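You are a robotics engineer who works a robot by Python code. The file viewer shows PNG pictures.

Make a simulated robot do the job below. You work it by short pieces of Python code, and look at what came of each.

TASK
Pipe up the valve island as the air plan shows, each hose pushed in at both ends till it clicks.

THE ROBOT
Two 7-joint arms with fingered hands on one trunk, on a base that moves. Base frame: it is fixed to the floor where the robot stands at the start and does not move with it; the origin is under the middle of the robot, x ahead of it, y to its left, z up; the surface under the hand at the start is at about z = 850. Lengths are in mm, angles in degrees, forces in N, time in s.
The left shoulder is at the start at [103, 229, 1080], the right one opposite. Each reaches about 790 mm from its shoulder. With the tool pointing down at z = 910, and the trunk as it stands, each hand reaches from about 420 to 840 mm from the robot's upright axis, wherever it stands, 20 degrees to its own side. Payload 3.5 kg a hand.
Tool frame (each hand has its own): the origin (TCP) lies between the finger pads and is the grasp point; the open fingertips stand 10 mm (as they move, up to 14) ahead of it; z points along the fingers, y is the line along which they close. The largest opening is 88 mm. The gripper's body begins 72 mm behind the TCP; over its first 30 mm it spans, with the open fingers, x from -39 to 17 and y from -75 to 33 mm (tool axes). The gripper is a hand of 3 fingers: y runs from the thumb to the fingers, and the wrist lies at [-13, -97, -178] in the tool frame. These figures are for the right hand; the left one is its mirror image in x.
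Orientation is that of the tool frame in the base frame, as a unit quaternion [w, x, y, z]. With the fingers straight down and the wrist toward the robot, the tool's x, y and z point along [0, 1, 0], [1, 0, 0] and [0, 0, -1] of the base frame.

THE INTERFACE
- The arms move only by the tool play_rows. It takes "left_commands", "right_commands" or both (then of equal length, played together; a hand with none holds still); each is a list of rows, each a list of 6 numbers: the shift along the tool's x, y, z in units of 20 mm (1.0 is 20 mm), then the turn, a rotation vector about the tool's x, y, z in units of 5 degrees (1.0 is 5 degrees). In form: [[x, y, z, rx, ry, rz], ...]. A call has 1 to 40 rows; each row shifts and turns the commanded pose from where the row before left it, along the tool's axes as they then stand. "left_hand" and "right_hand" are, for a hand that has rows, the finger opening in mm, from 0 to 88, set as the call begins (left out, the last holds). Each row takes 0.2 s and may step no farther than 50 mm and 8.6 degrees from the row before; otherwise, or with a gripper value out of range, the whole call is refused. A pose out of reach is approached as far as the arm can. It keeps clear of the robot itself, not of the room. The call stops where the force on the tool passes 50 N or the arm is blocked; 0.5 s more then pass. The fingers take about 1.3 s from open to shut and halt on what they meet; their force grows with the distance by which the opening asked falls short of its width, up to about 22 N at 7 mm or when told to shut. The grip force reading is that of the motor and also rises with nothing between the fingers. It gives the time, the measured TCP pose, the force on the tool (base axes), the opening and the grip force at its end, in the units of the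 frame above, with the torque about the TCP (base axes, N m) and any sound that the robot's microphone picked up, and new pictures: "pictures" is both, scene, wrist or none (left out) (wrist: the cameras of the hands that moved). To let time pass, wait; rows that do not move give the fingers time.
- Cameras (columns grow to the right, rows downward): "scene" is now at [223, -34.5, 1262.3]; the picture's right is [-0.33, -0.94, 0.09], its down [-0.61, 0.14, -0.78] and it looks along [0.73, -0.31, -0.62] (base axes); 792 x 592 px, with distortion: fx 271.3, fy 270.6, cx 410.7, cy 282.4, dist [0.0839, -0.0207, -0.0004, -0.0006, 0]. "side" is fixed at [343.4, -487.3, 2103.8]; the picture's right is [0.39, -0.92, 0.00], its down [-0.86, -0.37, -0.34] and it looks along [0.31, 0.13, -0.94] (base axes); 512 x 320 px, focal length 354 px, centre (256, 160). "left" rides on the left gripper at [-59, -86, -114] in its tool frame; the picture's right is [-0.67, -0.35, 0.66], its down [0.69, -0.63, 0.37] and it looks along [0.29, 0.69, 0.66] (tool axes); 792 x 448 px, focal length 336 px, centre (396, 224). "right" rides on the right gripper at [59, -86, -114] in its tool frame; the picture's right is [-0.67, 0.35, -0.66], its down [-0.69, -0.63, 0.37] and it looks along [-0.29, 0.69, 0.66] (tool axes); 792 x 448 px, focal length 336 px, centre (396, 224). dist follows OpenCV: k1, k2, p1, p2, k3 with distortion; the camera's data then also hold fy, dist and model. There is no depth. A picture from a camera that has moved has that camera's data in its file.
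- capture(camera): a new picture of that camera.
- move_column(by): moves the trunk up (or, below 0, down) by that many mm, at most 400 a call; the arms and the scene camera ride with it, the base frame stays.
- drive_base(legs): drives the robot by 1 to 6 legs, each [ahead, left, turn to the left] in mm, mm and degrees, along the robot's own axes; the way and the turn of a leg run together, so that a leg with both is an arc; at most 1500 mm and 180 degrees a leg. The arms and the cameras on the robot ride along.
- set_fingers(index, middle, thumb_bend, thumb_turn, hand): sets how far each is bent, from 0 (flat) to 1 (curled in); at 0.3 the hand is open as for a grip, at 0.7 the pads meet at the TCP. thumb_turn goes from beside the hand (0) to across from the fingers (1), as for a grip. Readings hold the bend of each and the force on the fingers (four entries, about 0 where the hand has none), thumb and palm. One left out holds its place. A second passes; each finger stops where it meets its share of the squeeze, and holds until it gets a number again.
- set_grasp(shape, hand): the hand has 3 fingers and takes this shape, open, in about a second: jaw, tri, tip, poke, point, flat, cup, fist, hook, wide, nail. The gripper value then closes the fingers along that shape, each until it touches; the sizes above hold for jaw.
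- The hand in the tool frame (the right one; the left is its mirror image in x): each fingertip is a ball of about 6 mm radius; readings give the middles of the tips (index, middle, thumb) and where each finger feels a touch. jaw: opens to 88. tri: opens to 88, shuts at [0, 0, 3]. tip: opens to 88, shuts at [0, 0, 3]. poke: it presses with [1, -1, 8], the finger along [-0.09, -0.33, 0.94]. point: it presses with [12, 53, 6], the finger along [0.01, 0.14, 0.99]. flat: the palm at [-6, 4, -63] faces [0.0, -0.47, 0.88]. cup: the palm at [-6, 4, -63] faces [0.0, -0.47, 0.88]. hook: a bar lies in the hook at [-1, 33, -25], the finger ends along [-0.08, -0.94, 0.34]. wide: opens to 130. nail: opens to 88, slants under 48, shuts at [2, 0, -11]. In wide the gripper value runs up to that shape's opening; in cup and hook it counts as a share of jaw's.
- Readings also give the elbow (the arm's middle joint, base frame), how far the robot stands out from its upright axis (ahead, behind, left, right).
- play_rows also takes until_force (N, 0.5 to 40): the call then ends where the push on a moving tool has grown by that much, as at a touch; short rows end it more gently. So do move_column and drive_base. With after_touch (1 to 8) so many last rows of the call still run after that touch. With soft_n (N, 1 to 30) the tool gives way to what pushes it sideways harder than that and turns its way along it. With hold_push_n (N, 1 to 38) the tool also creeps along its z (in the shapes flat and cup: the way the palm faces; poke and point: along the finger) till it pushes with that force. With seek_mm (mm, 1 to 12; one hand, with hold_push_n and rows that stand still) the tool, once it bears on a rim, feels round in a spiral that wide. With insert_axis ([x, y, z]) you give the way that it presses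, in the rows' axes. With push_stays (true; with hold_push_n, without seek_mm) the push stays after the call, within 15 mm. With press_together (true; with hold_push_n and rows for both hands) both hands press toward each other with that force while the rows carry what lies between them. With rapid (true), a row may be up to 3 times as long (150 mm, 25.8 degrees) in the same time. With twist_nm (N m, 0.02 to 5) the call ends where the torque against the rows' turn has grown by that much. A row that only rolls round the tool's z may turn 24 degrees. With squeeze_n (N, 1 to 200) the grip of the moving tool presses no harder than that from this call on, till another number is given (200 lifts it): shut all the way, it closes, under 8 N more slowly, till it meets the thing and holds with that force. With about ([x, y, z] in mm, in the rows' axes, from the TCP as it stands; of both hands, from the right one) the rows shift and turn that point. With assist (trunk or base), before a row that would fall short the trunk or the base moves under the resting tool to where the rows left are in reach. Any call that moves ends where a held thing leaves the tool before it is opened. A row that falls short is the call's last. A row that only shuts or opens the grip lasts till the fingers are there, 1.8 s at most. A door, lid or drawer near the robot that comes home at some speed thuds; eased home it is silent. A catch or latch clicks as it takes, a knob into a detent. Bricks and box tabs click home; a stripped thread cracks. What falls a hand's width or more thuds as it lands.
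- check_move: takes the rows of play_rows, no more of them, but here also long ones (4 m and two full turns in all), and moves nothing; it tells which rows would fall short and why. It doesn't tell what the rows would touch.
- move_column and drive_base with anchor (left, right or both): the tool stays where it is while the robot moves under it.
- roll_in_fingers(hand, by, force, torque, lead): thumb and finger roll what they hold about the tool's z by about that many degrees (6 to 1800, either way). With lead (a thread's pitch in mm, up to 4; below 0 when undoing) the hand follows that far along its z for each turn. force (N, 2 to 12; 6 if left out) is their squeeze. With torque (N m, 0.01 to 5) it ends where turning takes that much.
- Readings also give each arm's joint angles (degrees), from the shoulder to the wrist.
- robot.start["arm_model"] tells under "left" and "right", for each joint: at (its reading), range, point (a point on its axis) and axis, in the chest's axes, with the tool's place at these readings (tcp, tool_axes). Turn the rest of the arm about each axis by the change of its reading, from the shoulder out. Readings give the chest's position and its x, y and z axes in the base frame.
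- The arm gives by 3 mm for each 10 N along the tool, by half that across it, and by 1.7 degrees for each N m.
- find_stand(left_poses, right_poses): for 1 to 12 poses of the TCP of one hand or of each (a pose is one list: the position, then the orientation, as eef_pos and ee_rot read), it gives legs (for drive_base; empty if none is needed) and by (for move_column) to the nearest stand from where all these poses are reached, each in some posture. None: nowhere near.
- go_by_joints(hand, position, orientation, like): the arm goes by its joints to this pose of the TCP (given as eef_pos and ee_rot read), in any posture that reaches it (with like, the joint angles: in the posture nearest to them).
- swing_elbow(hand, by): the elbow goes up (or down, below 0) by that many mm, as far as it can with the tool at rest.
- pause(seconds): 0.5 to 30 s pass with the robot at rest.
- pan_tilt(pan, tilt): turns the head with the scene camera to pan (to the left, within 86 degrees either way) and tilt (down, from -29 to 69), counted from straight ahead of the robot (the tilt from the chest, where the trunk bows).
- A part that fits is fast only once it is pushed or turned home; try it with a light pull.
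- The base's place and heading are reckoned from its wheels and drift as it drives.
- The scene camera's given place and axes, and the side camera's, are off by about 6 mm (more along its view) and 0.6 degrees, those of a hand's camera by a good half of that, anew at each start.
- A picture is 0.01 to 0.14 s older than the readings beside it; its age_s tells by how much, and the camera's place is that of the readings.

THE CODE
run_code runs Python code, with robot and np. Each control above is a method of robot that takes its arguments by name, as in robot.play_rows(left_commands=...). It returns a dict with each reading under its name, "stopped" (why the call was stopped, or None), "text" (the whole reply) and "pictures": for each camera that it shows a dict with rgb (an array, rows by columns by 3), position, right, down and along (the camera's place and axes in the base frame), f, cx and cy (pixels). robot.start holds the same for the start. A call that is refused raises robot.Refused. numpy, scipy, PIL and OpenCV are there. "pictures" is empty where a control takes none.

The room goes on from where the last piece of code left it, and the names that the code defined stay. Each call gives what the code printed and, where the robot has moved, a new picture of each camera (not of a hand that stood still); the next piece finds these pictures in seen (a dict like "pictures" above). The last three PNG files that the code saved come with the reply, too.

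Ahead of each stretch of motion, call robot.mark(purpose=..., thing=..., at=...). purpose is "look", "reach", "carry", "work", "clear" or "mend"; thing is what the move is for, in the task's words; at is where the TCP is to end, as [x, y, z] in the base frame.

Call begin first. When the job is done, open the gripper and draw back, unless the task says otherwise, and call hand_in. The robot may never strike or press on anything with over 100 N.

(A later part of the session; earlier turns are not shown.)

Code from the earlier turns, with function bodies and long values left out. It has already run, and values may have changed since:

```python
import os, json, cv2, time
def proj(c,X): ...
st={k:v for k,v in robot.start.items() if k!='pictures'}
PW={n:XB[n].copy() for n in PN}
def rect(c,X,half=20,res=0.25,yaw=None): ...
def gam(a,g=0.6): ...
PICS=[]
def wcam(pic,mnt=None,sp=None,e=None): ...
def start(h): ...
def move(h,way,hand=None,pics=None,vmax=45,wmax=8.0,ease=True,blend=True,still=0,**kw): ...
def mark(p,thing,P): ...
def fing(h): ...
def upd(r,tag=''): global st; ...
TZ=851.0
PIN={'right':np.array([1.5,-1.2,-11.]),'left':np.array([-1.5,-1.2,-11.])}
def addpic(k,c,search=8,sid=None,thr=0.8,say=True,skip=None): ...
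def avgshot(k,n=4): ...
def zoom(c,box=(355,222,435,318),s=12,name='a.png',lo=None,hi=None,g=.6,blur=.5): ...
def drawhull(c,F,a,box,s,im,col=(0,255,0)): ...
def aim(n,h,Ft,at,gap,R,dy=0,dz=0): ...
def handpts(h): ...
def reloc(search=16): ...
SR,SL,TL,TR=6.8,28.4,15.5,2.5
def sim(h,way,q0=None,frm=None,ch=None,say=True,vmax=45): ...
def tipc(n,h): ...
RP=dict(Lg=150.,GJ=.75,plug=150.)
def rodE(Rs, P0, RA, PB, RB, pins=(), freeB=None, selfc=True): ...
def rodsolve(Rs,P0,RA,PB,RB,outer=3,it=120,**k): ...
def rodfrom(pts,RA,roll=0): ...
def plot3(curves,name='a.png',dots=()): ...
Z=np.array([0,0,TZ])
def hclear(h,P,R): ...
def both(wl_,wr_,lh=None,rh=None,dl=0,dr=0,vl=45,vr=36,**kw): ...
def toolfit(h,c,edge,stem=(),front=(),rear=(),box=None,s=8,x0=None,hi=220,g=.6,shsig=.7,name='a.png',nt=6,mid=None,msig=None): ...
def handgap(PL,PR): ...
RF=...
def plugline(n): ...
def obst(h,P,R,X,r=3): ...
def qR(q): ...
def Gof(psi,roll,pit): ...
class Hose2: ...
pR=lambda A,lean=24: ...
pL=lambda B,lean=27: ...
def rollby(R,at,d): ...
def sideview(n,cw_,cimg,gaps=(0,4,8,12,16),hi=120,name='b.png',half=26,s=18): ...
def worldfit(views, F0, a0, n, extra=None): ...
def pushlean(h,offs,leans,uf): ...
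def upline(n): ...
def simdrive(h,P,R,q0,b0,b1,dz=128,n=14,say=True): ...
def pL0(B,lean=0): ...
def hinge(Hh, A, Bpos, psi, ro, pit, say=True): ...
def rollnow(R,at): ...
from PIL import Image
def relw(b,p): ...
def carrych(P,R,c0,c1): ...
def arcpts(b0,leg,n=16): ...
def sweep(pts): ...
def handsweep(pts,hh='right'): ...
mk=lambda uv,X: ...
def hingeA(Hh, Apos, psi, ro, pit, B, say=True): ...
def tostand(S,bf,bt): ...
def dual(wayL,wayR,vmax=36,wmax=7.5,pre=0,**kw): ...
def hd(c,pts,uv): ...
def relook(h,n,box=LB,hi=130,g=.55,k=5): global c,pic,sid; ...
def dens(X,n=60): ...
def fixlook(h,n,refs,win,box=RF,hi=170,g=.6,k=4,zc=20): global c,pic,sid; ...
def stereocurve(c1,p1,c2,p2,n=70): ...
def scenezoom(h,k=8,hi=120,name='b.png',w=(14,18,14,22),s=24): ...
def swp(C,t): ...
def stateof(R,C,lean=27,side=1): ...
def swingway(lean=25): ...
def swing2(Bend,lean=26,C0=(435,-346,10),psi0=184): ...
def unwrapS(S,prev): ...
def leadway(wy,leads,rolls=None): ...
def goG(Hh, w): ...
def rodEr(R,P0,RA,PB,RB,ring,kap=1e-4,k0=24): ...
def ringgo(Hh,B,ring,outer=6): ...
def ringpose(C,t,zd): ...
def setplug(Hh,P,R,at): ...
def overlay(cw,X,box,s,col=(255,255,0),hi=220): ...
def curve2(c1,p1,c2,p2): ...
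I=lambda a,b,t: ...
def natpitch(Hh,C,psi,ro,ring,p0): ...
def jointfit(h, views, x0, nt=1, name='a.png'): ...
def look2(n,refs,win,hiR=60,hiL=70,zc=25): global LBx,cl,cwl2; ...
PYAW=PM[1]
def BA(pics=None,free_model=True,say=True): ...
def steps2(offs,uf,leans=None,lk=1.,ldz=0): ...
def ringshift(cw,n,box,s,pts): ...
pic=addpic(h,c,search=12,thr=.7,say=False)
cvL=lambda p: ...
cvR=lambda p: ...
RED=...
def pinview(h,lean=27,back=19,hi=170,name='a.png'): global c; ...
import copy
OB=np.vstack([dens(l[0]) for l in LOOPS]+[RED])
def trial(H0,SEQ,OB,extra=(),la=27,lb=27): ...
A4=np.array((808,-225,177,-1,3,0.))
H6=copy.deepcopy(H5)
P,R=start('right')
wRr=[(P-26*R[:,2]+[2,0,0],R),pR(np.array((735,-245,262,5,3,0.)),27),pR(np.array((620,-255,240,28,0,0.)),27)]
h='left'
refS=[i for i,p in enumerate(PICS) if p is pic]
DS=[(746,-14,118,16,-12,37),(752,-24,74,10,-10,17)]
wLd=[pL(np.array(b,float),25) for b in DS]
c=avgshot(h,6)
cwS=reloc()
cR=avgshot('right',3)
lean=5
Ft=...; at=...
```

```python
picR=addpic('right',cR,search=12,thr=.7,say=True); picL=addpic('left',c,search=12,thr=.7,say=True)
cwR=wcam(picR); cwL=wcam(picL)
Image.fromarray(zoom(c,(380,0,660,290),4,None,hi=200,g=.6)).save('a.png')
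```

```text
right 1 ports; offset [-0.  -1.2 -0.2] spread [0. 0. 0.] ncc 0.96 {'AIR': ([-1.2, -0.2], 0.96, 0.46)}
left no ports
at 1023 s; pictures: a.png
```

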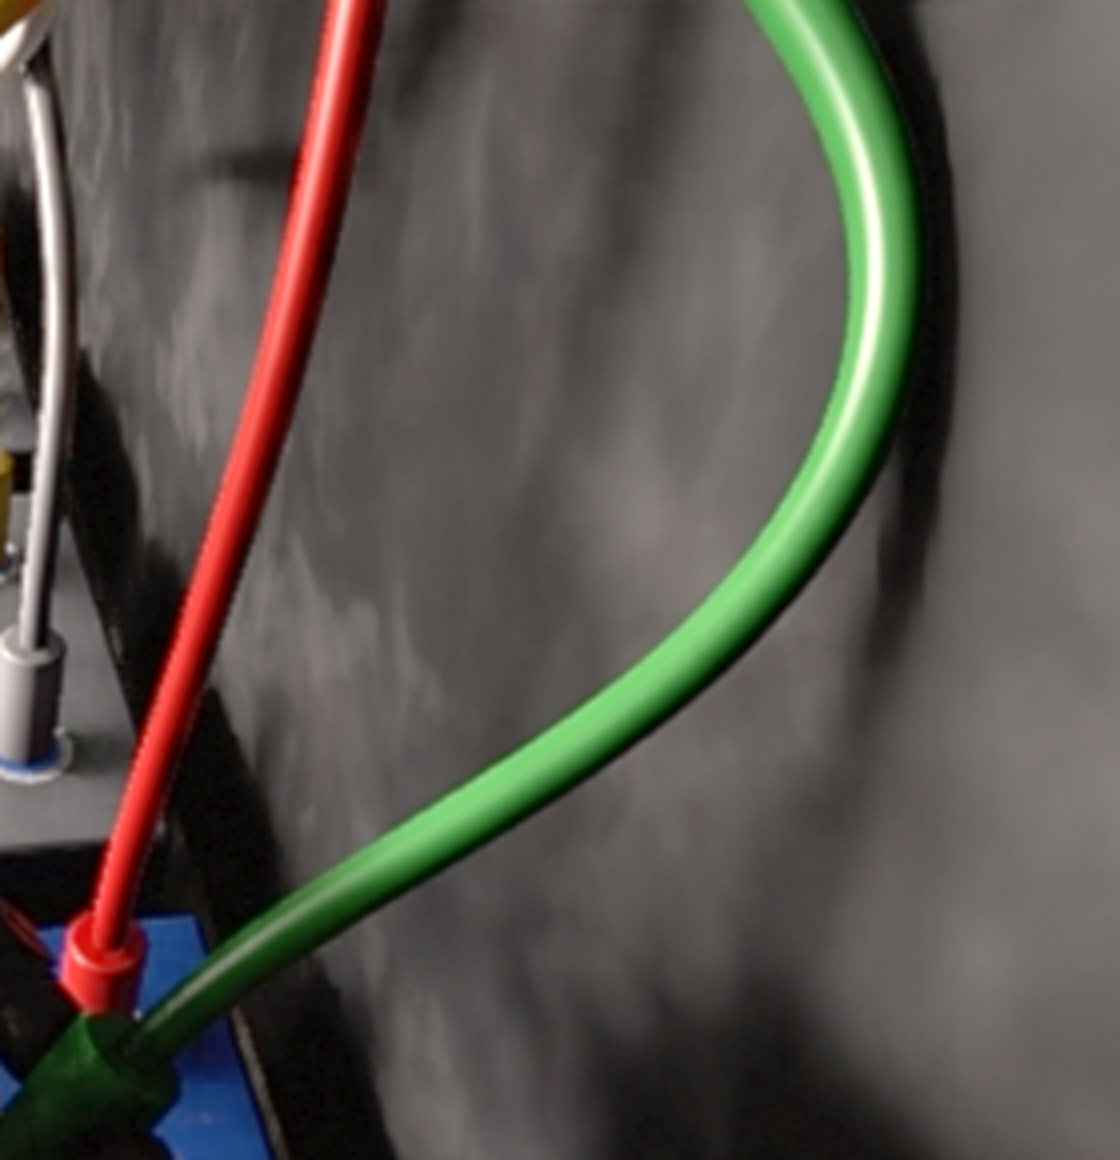

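```python
pS=np.array([(208,300),(215,370),(232,470),(270,555),(330,603),(420,610),(500,630),(560,672),(620,715),(680,718),(730,670),(748,600),(755,470),(775,320),(815,180),(865,10)])/7+[350,170]-.5
pRc=np.array([(690,595),(600,535),(520,470),(470,410),(430,340),(370,280),(320,220),(297,205),(297,230),(330,290),(390,380),(450,490),(510,610),(555,750),(590,900),(625,1100)])/4+[180,140]-.5
pLc=np.array([(140,1050),(230,960),(400,850),(580,745),(740,610),(840,460),(880,300),(865,130),(800,0)])/4+[380,0]-.5
X1=curve2(cwS,pS[:5],cwL,pLc); print(X1.round())
X2=curve2(cwS,pS[3:9],cwR,pRc[:8]); print(X2.round())
X3=curve2(cwS,pS[9:],cwR,pRc[7:]); print(X3.round())
```

```text
[[741. -26.  67.   1.]
 [723. -27.  55.   0.]
 [705. -30.  28.   0.]
 [685. -41.   8.   0.]
 [670. -61.   0.   0.]]
[[ 687.  -41.    5.    0.]
 [ 666.  -61.    5.    0.]
 [ 648.  -90.   25.    0.]
 [ 627. -113.   40.    0.]
 [ 609. -130.   43.    0.]
 [ 591. -146.   46.    0.]]
[[ 586. -162.   51.    0.]
 [ 591. -175.   67.    0.]
 [ 604. -180.   82.    1.]
 [ 633. -182.  103.    0.]
 [ 668. -189.  125.    1.]
 [ 701. -201.  144.    0.]
 [ 738. -217.  164.    8.]]
at 1023 s; pictures: none, as the robot has not moved
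```

```python
gp2=[(770,-224,174),(738,-214,163),(701,-201,144),(668,-189,125),(633,-182,103),(604,-180,82),(591,-175,67),(586,-162,51),(591,-146,46),(609,-130,43),(627,-113,40),(648,-90,25),(667,-61,5),(686,-41,7),(705,-30,28),(723,-27,50)]
P,R=start('left'); aw=R@at; Bn=np.r_[P+R@PIN['left']-Z,np.degrees(np.arctan2(aw[1],aw[0])),-10,np.degrees(np.arcsin(aw[2]))]; print(Bn.round())
Rs_,Xm,ln=rodfrom(np.vstack([H6.endA(A4)[0],np.array(gp2,float)+Z,Bn[:3]+Z-9*aw]),H6.endA(A4)[1]); print(ln)
iA=np.linalg.norm(Xm-Z-[586,-162,51],axis=1).argmin(); iC=np.linalg.norm(Xm-Z-[627,-113,40],axis=1).argmin(); iD=np.linalg.norm(Xm-Z-[604,-180,82],axis=1).argmin(); print(iA,iC,iD)
def pgo(Hh,B,pins,n=3,outer=5):
    B=np.array(B,float); B0_=Hh.B.copy(); PA,RA=Hh.endA(Hh.A)
    for i in range(1,n+1):
        b=B0_+(B-B0_)*i/n; G=Gof(*b[3:]); PB=b[:3]+Z-9*G[:,0]; Hh.Rs=rodsolve(Hh.Rs,PA,RA,PB,G@Hh.off,outer=outer if i==n else 2,pins=pins)
    Hh.B=B; E,_,Hh.X,M,F=rodE(Hh.Rs,PA,RA,PB,G@Hh.off,pins=pins); Hh.mB=(-M[-1]*RP['Lg']**3/1e3)@G
    return 'mB %s apex %s zmin %d'%(Hh.mB.round(),(Hh.X[22]-Z).round(),Hh.X[24:,2].min()-TZ)
pins=[(iA,Xm[iA],(1e-5,np.array([1,.5,.5]))),(iC,Xm[iC],(1e-5,np.array([.15,.15,1]))),(iD,Xm[iD],(1e-5,np.array([.1,.3,.5])))]
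H7=copy.deepcopy(H6); H7.go(A4,(722,-60,310,12,-16,69)); print(pgo(H7,(735,-18,200,16,-14,58),pins)); print(pgo(H7,(746,-14,118,16,-12,39),pins)); print(pgo(H7,Bn,pins)); cur=[(Xm,(255,255,255)),(H7.X.copy(),(0,255,0))]
for b in ((775,-34,52,0,-10,0),(775,-34,52,0,5,0),(775,-34,52,0,20,0),(789,-34,52,0,5,0),(789,-34,52,0,20,0),(796,-34,50,0,20,5),(812,-34,52,0,5,0)):
    Hh=copy.deepcopy(H7); print(b,pgo(Hh,b,pins)); cur.append((Hh.X.copy(),(0,160,255)))
plot3([(RED,(255,0,0))]+cur)
```

```text
[752. -24.  74.  10. -10.  32.]
527.3431089085652
22 28 19
mB [-2. -4. 18.] apex [ 594. -161.   40.] zmin 34
mB [-2. -3. 16.] apex [ 582. -192.   44.] zmin 34
mB [-2.  2. 17.] apex [ 577. -199.   49.] zmin 31
(775, -34, 52, 0, -10, 0) mB [-3. -9. 16.] apex [ 579. -191.   47.] zmin 40
(775, -34, 52, 0, 5, 0) mB [-4. -5. 18.] apex [ 579. -191.   47.] zmin 41
(775, -34, 52, 0, 20, 0) mB [-6. -1. 19.] apex [ 579. -191.   48.] zmin 42
(789, -34, 52, 0, 5, 0) mB [-4. -5. 20.] apex [ 581. -182.   47.] zmin 41
(789, -34, 52, 0, 20, 0) mB [-6. -0. 20.] apex [ 581. -182.   48.] zmin 42
(796, -34, 50, 0, 20, 5) mB [-6.  4. 21.] apex [ 582. -177.   48.] zmin 40
(812, -34, 52, 0, 5, 0) mB [-4. -5. 23.] apex [ 587. -166.   47.] zmin 41
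at 1023 s; pictures: a.png
```

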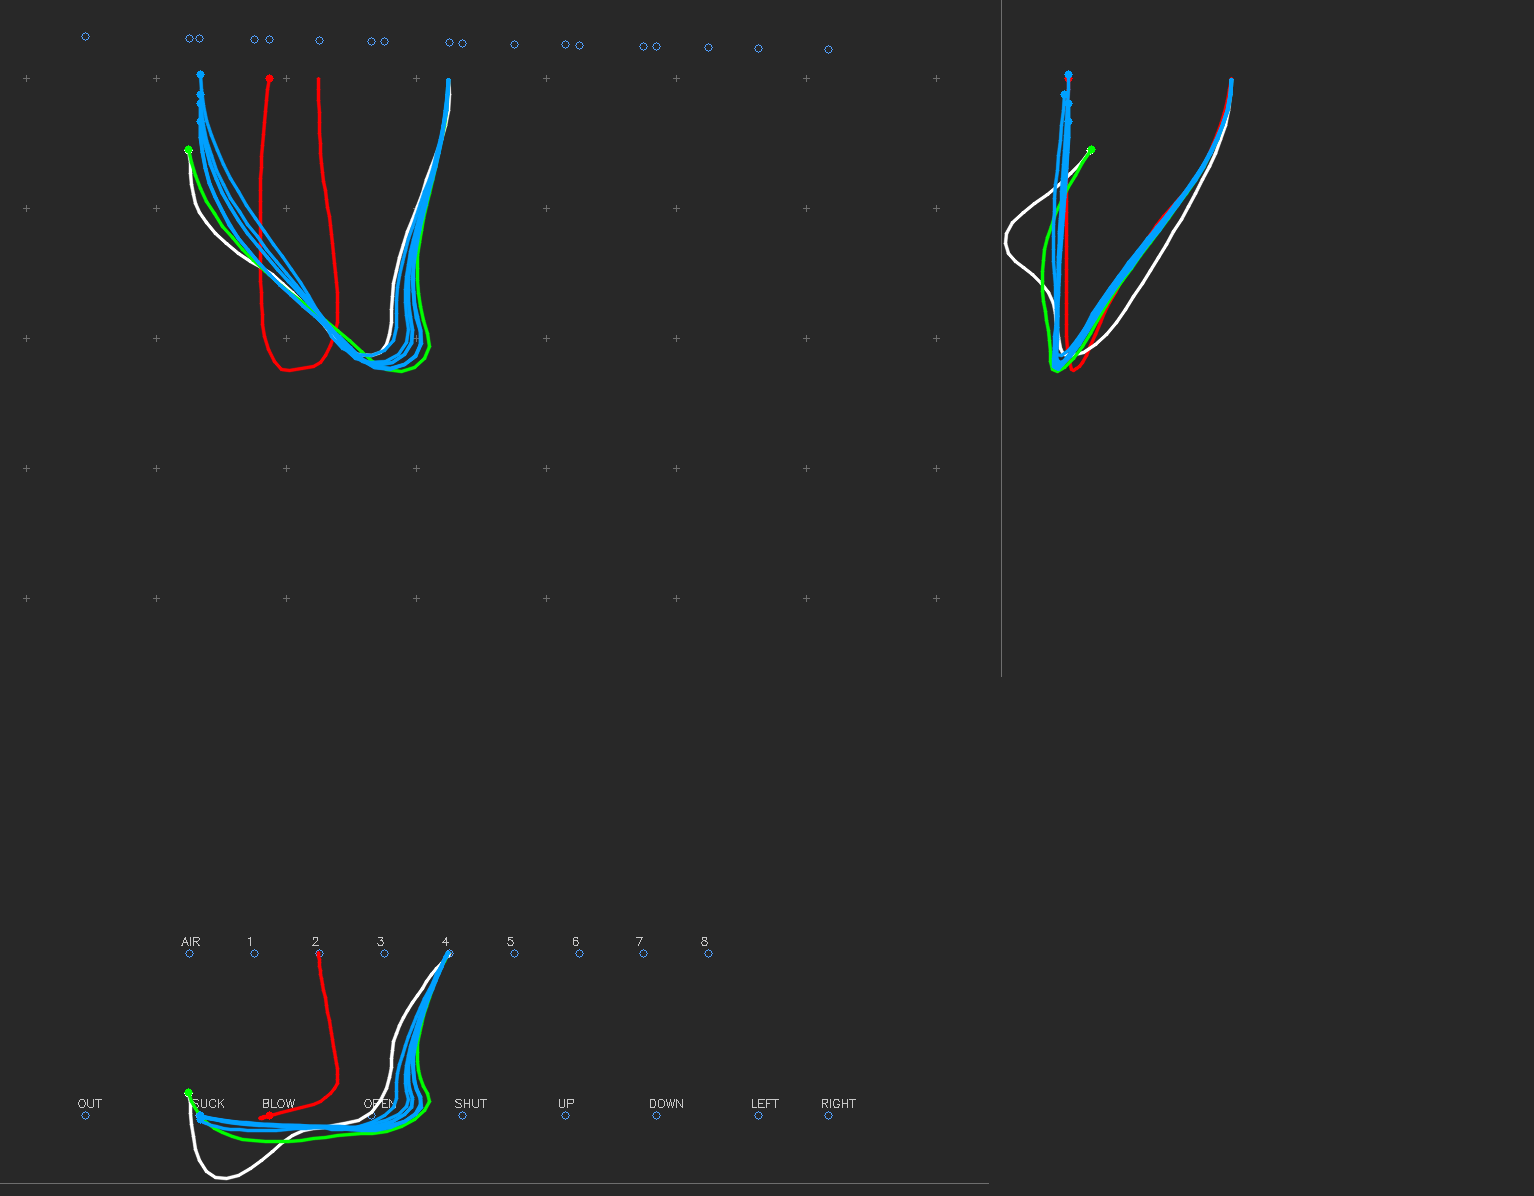

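```python
w=pL(np.array((783,-32,44,0,5,0.)),45); sim('left',[w]); print(hclear(h,*w),obst(h,*w,np.vstack([OB,plugline('1'),plugline('BLOW')])))
mark('carry','green hose plug to SUCK',w[0])
r=move(h,[w],vmax=14); fing(h); pinview('left',lean=20,hi=120);
```

```text
0 q [ 56  30 -44  77  65 -51 -47] minscore 49 lim 49 arm 83 hand 52 body 206
[141. 130.  77.  74.  65.  55.  53. 115.] 7.0
left t=1024.8 P=[791.8 -35.3 888.4] F=[-0.1 -0.3  1. ] M=[0.   0.   0.04] w=8.5 g=9.9 q=[ 49  19 -26  77  61 -63 -55] el=[436. 207. 978.] err=[-0.  -2.7  0.2] 0.2deg
   left_touch : [[-2.6, 4.7, -10.2], None, [-3.8, -8.3, -12.2]]
   left joints allow a turn about the tool's z of : [250.0, -60.0]
  tips [[-2.8, 8.6, -10.7], [6.5, -1.7, -49.1], [-2.9, -13.0, -12.5]] ff [9.3, 0.0, 0.1, 0.1, 9.2, 0.0] touch [[-2.6, 4.7, -10.2], None, [-3.8, -8.3, -12.2]]
at 1025 s; pictures: scene, left, side, a.png
```

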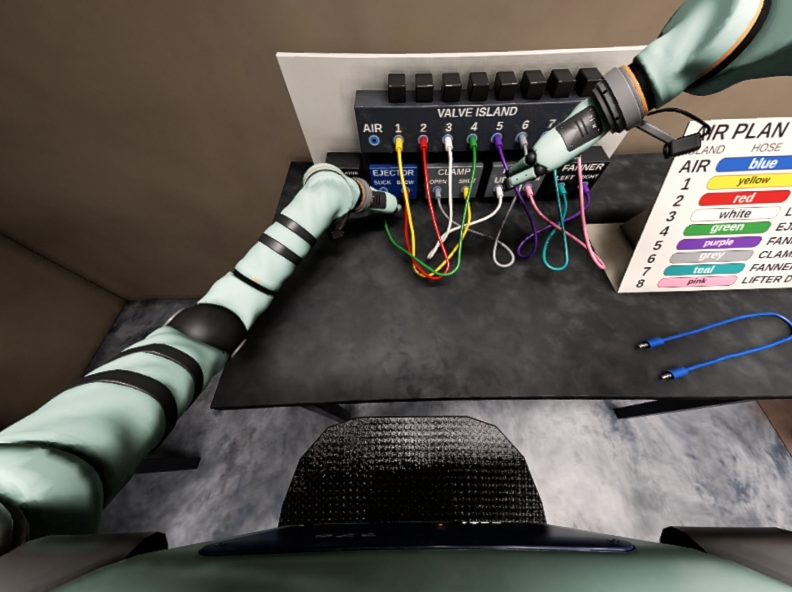

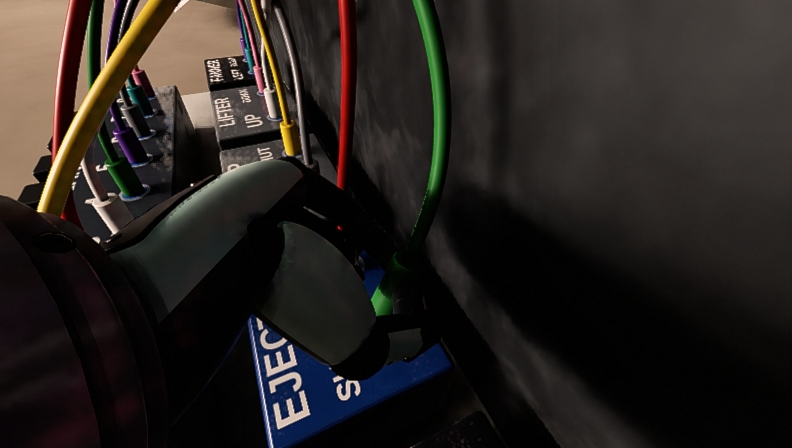

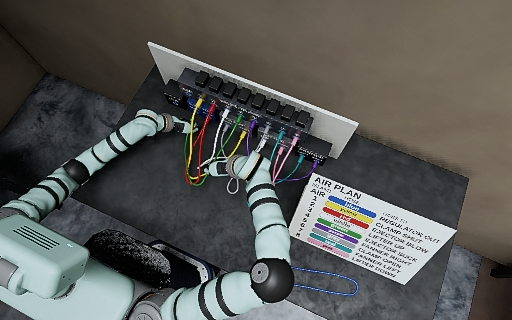

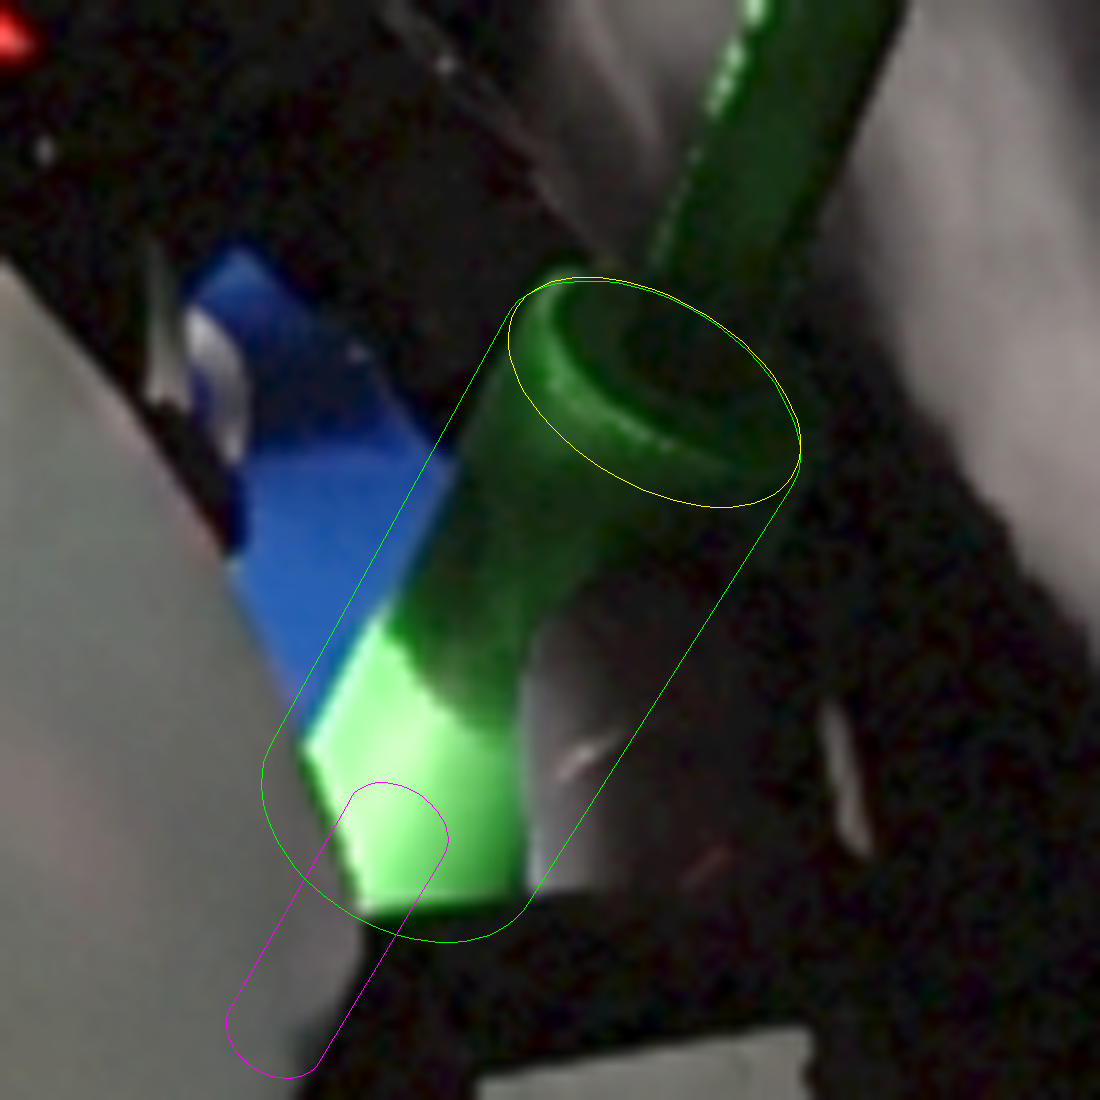

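```python
c=avgshot(h,6)
lean=21; at=np.array([np.cos(np.radians(lean)),0,np.sin(np.radians(lean))]); Ft=PIN[h]+19*at
Ft,at=toolfit(h,c,[(515,325),(485,400),(455,470),(410,570),(375,625),(340,685),(308,738)],rear=[(560,272),(535,310),(545,370),(590,415),(660,455),(735,472)],box=RF,s=10,x0=(Ft,at),nt=1,hi=80); tipc('SUCK',h)
Image.fromarray(zoom(c,RF,10,None,hi=50,g=.7)).save('b.png')
```

```text
front [14.9 -3.  -4.4] axis [ 0.94 -0.06  0.34] +- [1.8 2.3] lean 20.0 yaw -3.8 shift/bias [-0.1 -0.  -0.4] tip [29.4 -3.9  0.8] +- [1.  1.5 1.1]
  res [ 1.3 -0.3 -1.3 -2.3 -0.6  0.6  1.9  0.2 -0.5  1.   0.4 -0.1 -1.  -0.1 -0.   0.1 -0.  -0.2 -0.   0.1 -0.7] pinch behind front 19.3 mid [ -3.2  -1.8 -11.2] 1
  tip (est) rel port [-17.3   2.9   5.9] heading 2.6 pitch 25.2
at 1025 s; pictures: a.png, b.png
```

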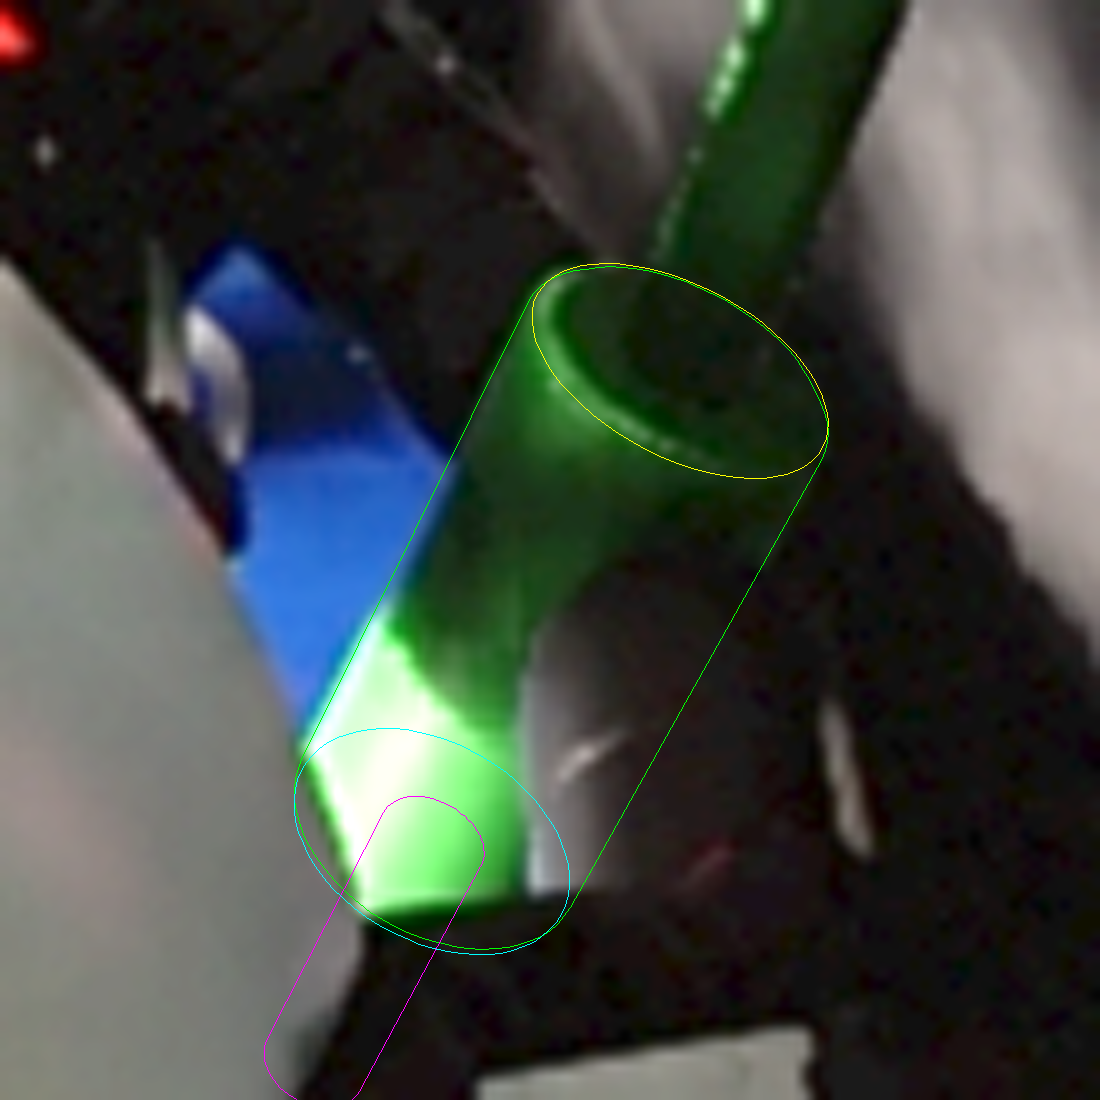

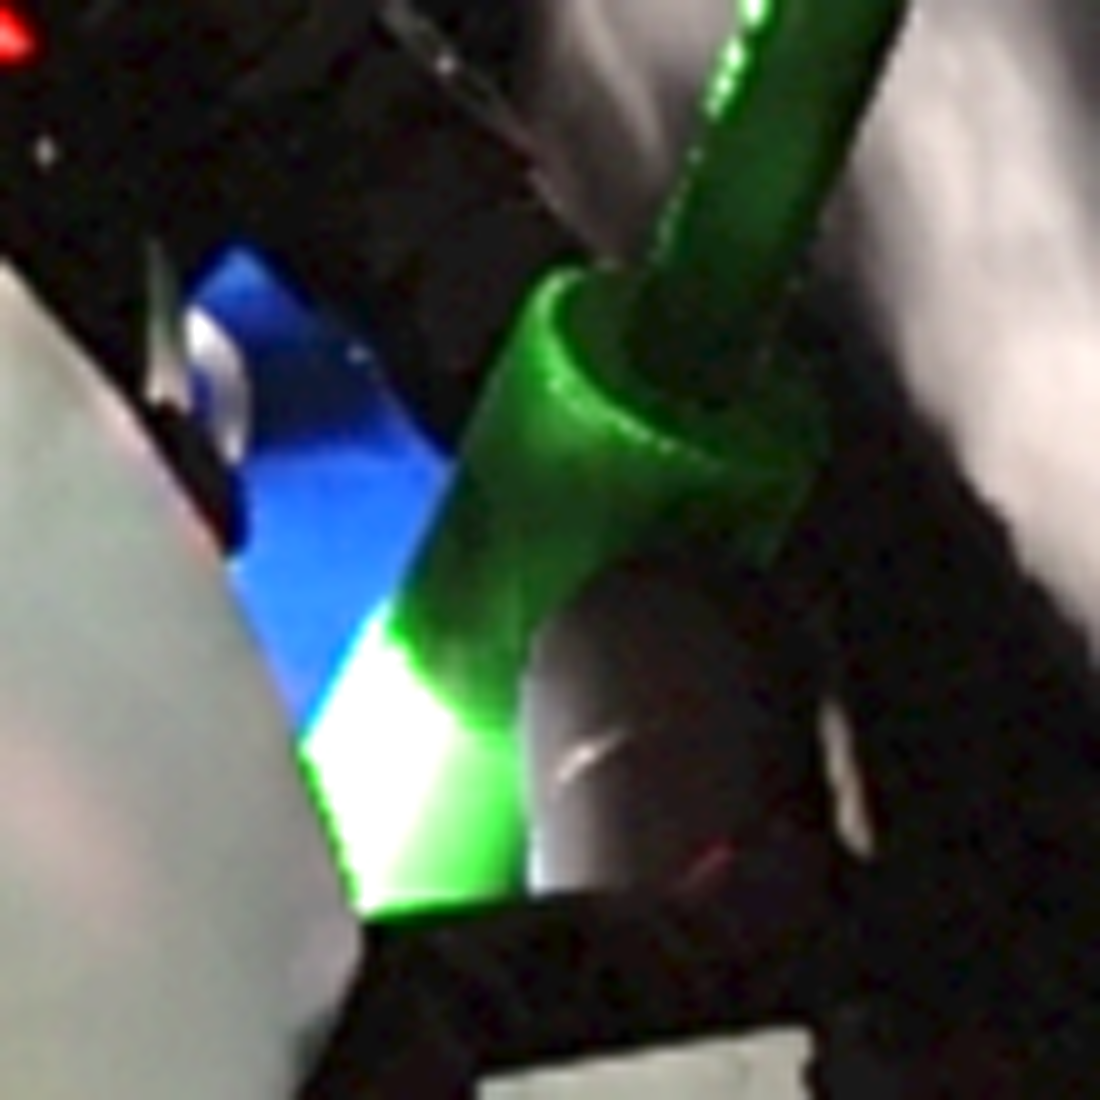

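```python
NB=np.vstack([plugline('1'),plugline('BLOW')]); print(handpts('left').round().tolist())
for ln,ps,ro in ((22,-4,5),(22,-4,0),(22,-4,-5),(27,-4,5),(27,-4,0),(27,-2,0),(27,-4,-5)):
    R_=pL(np.array((0,0,0,ps,ro,0.)),ln)[1]; P_,_=aim('SUCK',h,Ft,at,-TL if ln>25 else -5,R_); P_[2]+=(R_@at)[2]*34*(ln>25); a_=R_@at
    print(ln,ps,ro,'head %.1f pitch %.1f'%(np.degrees(np.arctan2(a_[1],a_[0]))-PYAW,np.degrees(np.arcsin(a_[2]))),hclear(h,P_,R_),'nb',obst(h,P_,R_,NB,7),'loops',obst(h,P_,R_,OB))
print(st['left_fingertips'])
```

```text
[[-59.0, -86.0, -114.0, 22.0], [-30.0, -75.0, -118.0, 15.0], [13.0, -45.0, -108.0, 32.0], [8.0, -15.0, -85.0, 20.0], [5.0, 15.0, -70.0, 20.0], [-0.0, 30.0, -40.0, 12.0], [-0.0, -35.0, -40.0, 15.0]]
22 -4 5 head 0.4 pitch 2.3 [97. 81. 18. 31. 26. 28. 22. 37.] nb 14.0 loops 16.0
22 -4 0 head 0.6 pitch 2.0 [96. 82. 18. 30. 26. 28. 22. 45.] nb 18.0 loops 19.0
22 -4 -5 head 0.8 pitch 1.7 [94. 80. 18. 29. 26. 28. 21. 53.] nb 21.0 loops 23.0
27 -4 5 head -0.0 pitch 7.3 [91. 78. 15. 26. 20. 20. 13. 40.] nb 13.0 loops 17.0
27 -4 0 head 0.6 pitch 7.0 [90. 78. 15. 26. 20. 20. 13. 47.] nb 16.0 loops 20.0
27 -2 0 head 2.6 pitch 7.0 [93. 80. 17. 26. 19. 19. 14. 48.] nb 15.0 loops 19.0
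27 -4 -5 head 1.2 pitch 6.6 [89. 76. 16. 25. 20. 20. 13. 55.] nb 20.0 loops 23.0
[[-2.8, 8.6, -10.7], [6.5, -1.7, -49.1], [-2.9, -13.0, -12.5]]
at 1025 s; pictures: none, as the robot has not moved
```

```python
RS_=pL(np.array((0,0,0,-3,3,0.)),23)[1]; tgt=aim('SUCK',h,Ft,at,12,RS_)
mark('carry','green hose plug to SUCK',tgt[0]); r=move(h,[tgt],vmax=10); fing(h)
fixlook(h,'SUCK',refS,(-22,22,14,58),hi=80,k=6,zc=30)
A_=rect(wcam(pic),PW['SUCK']+[0,0,20],55,.2); B_=rect(wcam(PICS[refS[0]]),PW['SUCK']+[0,0,20],55,.2)
im=np.hstack([gam(x,.7) for x in (A_,B_)]).copy()
for k in range(2):
    for r_ in (3,11): cv2.circle(im,(275+550*k,375),int(r_/.2),(255,0,0),1)
Image.fromarray(im).save('b.png')
```

```text
left t=1026.3 P=[792.3 -36.8 892.4] F=[ 0.3 -0.3  0.7] M=[-0.03  0.03  0.03] w=8.5 g=9.9 q=[ 62  18 -24  58  84 -81 -51] el=[ 480.  182. 1032.] err=[ 1.3 -1.4  0.5] 0.1deg
   left_touch : [[-2.1, 5.1, -11.5], None, [-2.1, -8.7, -11.6]]
   left joints allow a turn about the tool's z of : [30.0, -100.0]
  tips [[-2.8, 8.6, -10.7], [6.5, -1.7, -49.1], [-1.6, -11.3, -11.6]] ff [9.3, 0.0, 0.0, 0.0, 9.1, 0.1] touch [[-2.1, 5.1, -11.5], None, [-2.1, -8.7, -11.6]]
[[0.0, -0.6, 0.99]]
{'SUCK': [0.0, 0.0]}
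cam [792.6 -36.4 892.6] read [791.9 -36.3 892.4] used [792.1 -36.1 892.4]
  tip (est) rel port [-10.9  -0.7   0.5] heading 1.5 pitch 3.2
at 1026 s; pictures: scene, left, side, a.png, b.png
```

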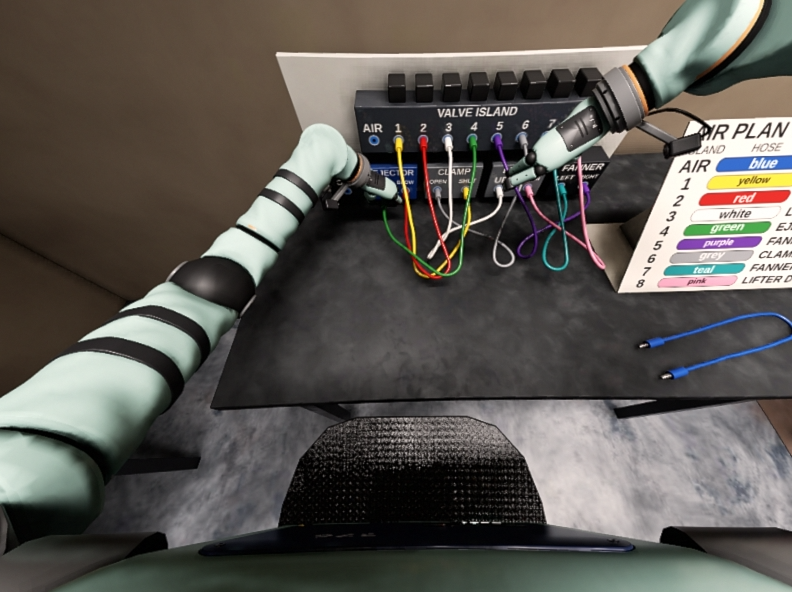

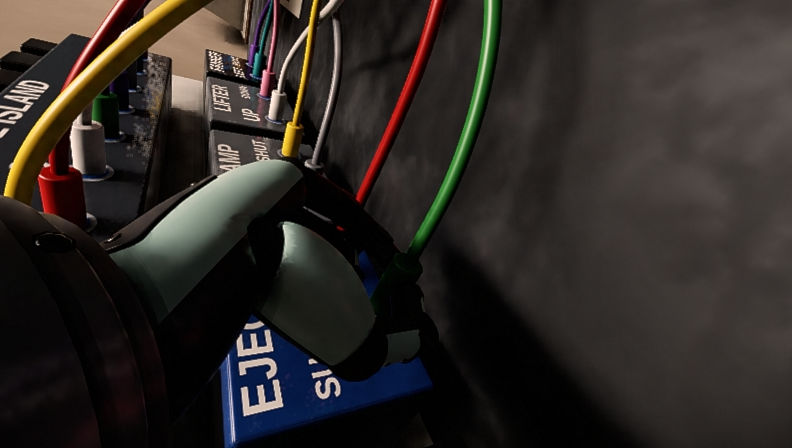

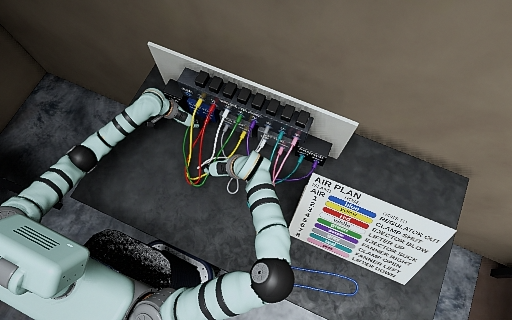

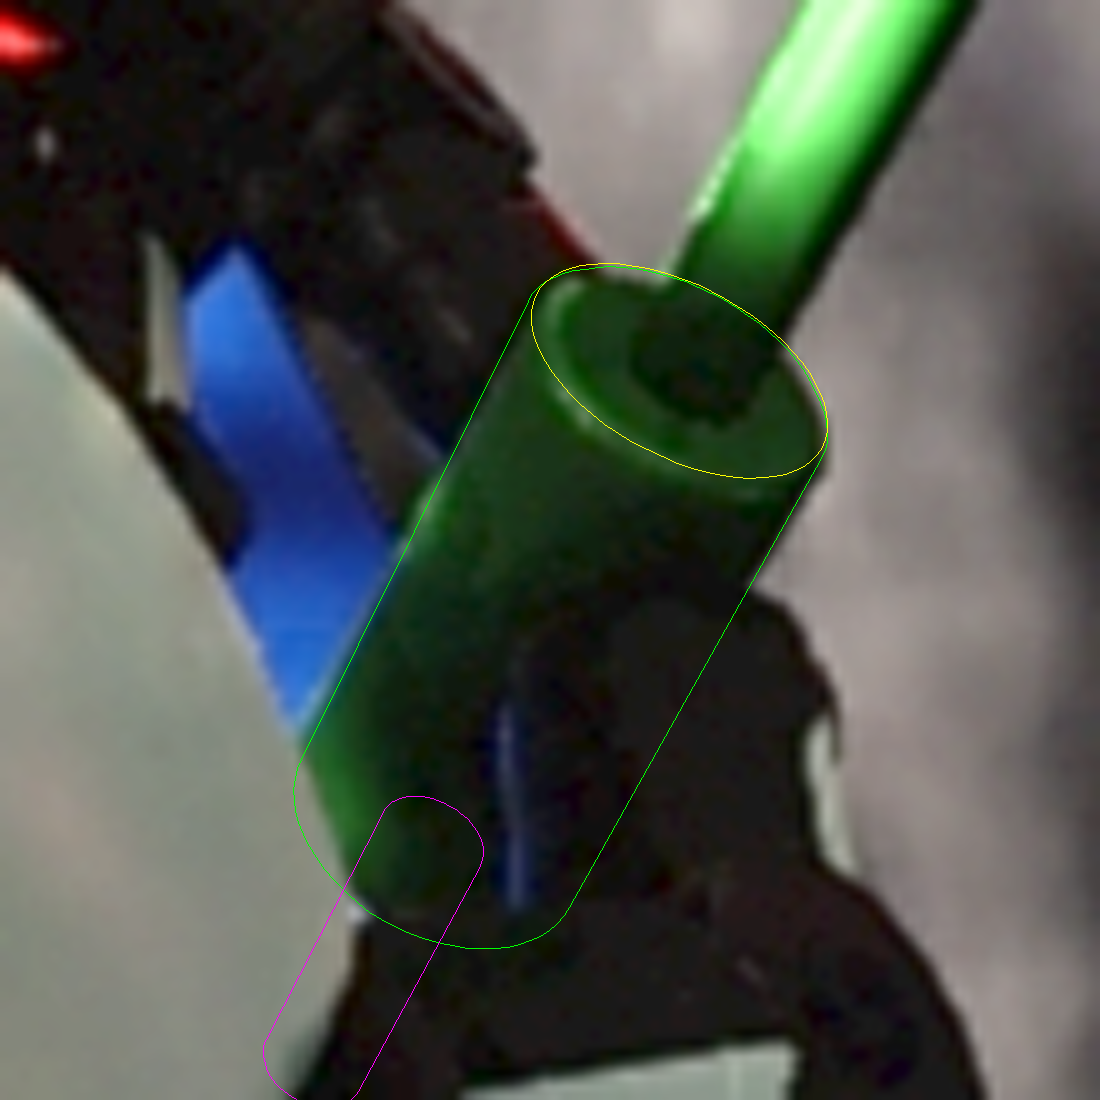

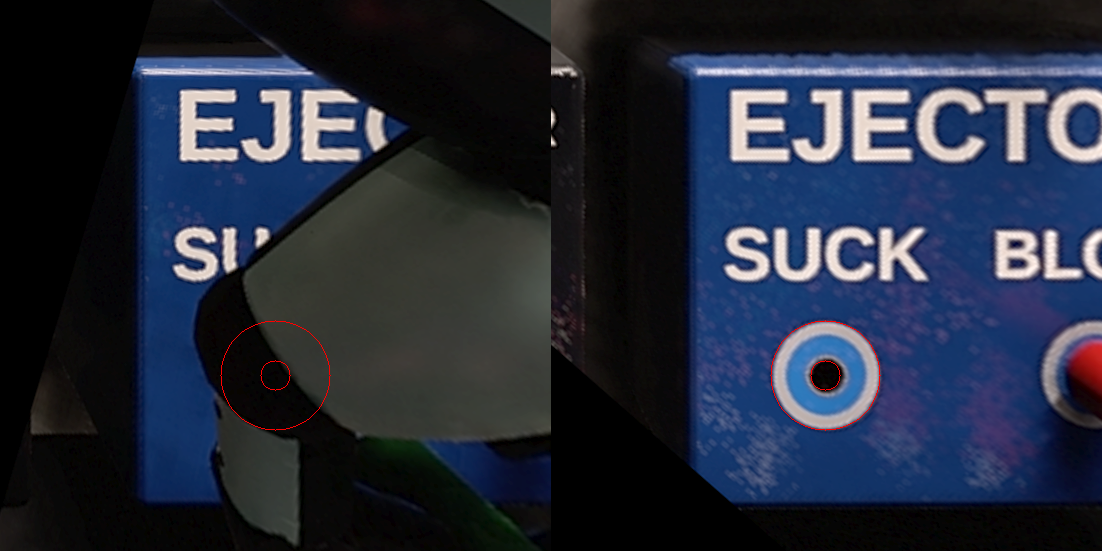

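```python
ES=[(520,332),(480,402),(440,468),(395,550),(345,640),(302,722),(820,472),(790,525),(757,578)]; RS2=[(562,284),(610,274),(660,282),(790,345),(820,398),(826,440),(548,360),(592,427),(660,468),(750,490)]
Ft,at=toolfit(h,c,ES,rear=RS2,box=RF,s=10,x0=(Ft,at),nt=1,hi=80); tipc('SUCK',h); cw_,bx=scenezoom(h,hi=70,k=12)
cR=avgshot('right',3); picR=addpic('right',cR,search=12,thr=.7,say=True); cwR=wcam(picR); P,R=start(h); u=proj(cwR,P+R@Ft)[0]; print(u)
bx2=(int(u[0]-30),int(u[1]-40),int(u[0]+30),int(u[1]+25)); Image.fromarray(drawhull(cwR,P+R@Ft,R@at,bx2,14,zoom(cR,bx2,14,None,hi=90,g=.6))).save('c.png')
```

```text
front [15.3 -2.4 -5.1] axis [ 0.95 -0.03  0.32] +- [0.7 0.8] lean 18.6 yaw -1.6 shift/bias [-0.2 -0.1  0. ] tip [30.  -2.9 -0.2] +- [0.4 0.7 0.8]
  res [-0.4 -0.2  0.5  0.4  0.4 -0.2 -0.6  0.   0.1 -0.8 -1.  -0.9  1.8  0.4 -0.5 -0.5  0.8 -0.  -0.7 -0.3 -0.1  0.3  0.2 -0.7 -0.  -0.1  0.1] pinch behind front 18.6 mid [ -2.1  -1.8 -11.6] 1
  tip (est) rel port [-10.8  -1.8   1.6] heading -0.5 pitch 4.5
right 1 ports; offset [-0.  -0.2 -0.4] spread [0. 0. 0.] ncc 0.96 {'AIR': ([-0.2, -0.4], 0.96, 0.45)}
[359.   347.89]
at 1026 s; pictures: a.png, b.png, c.png
```

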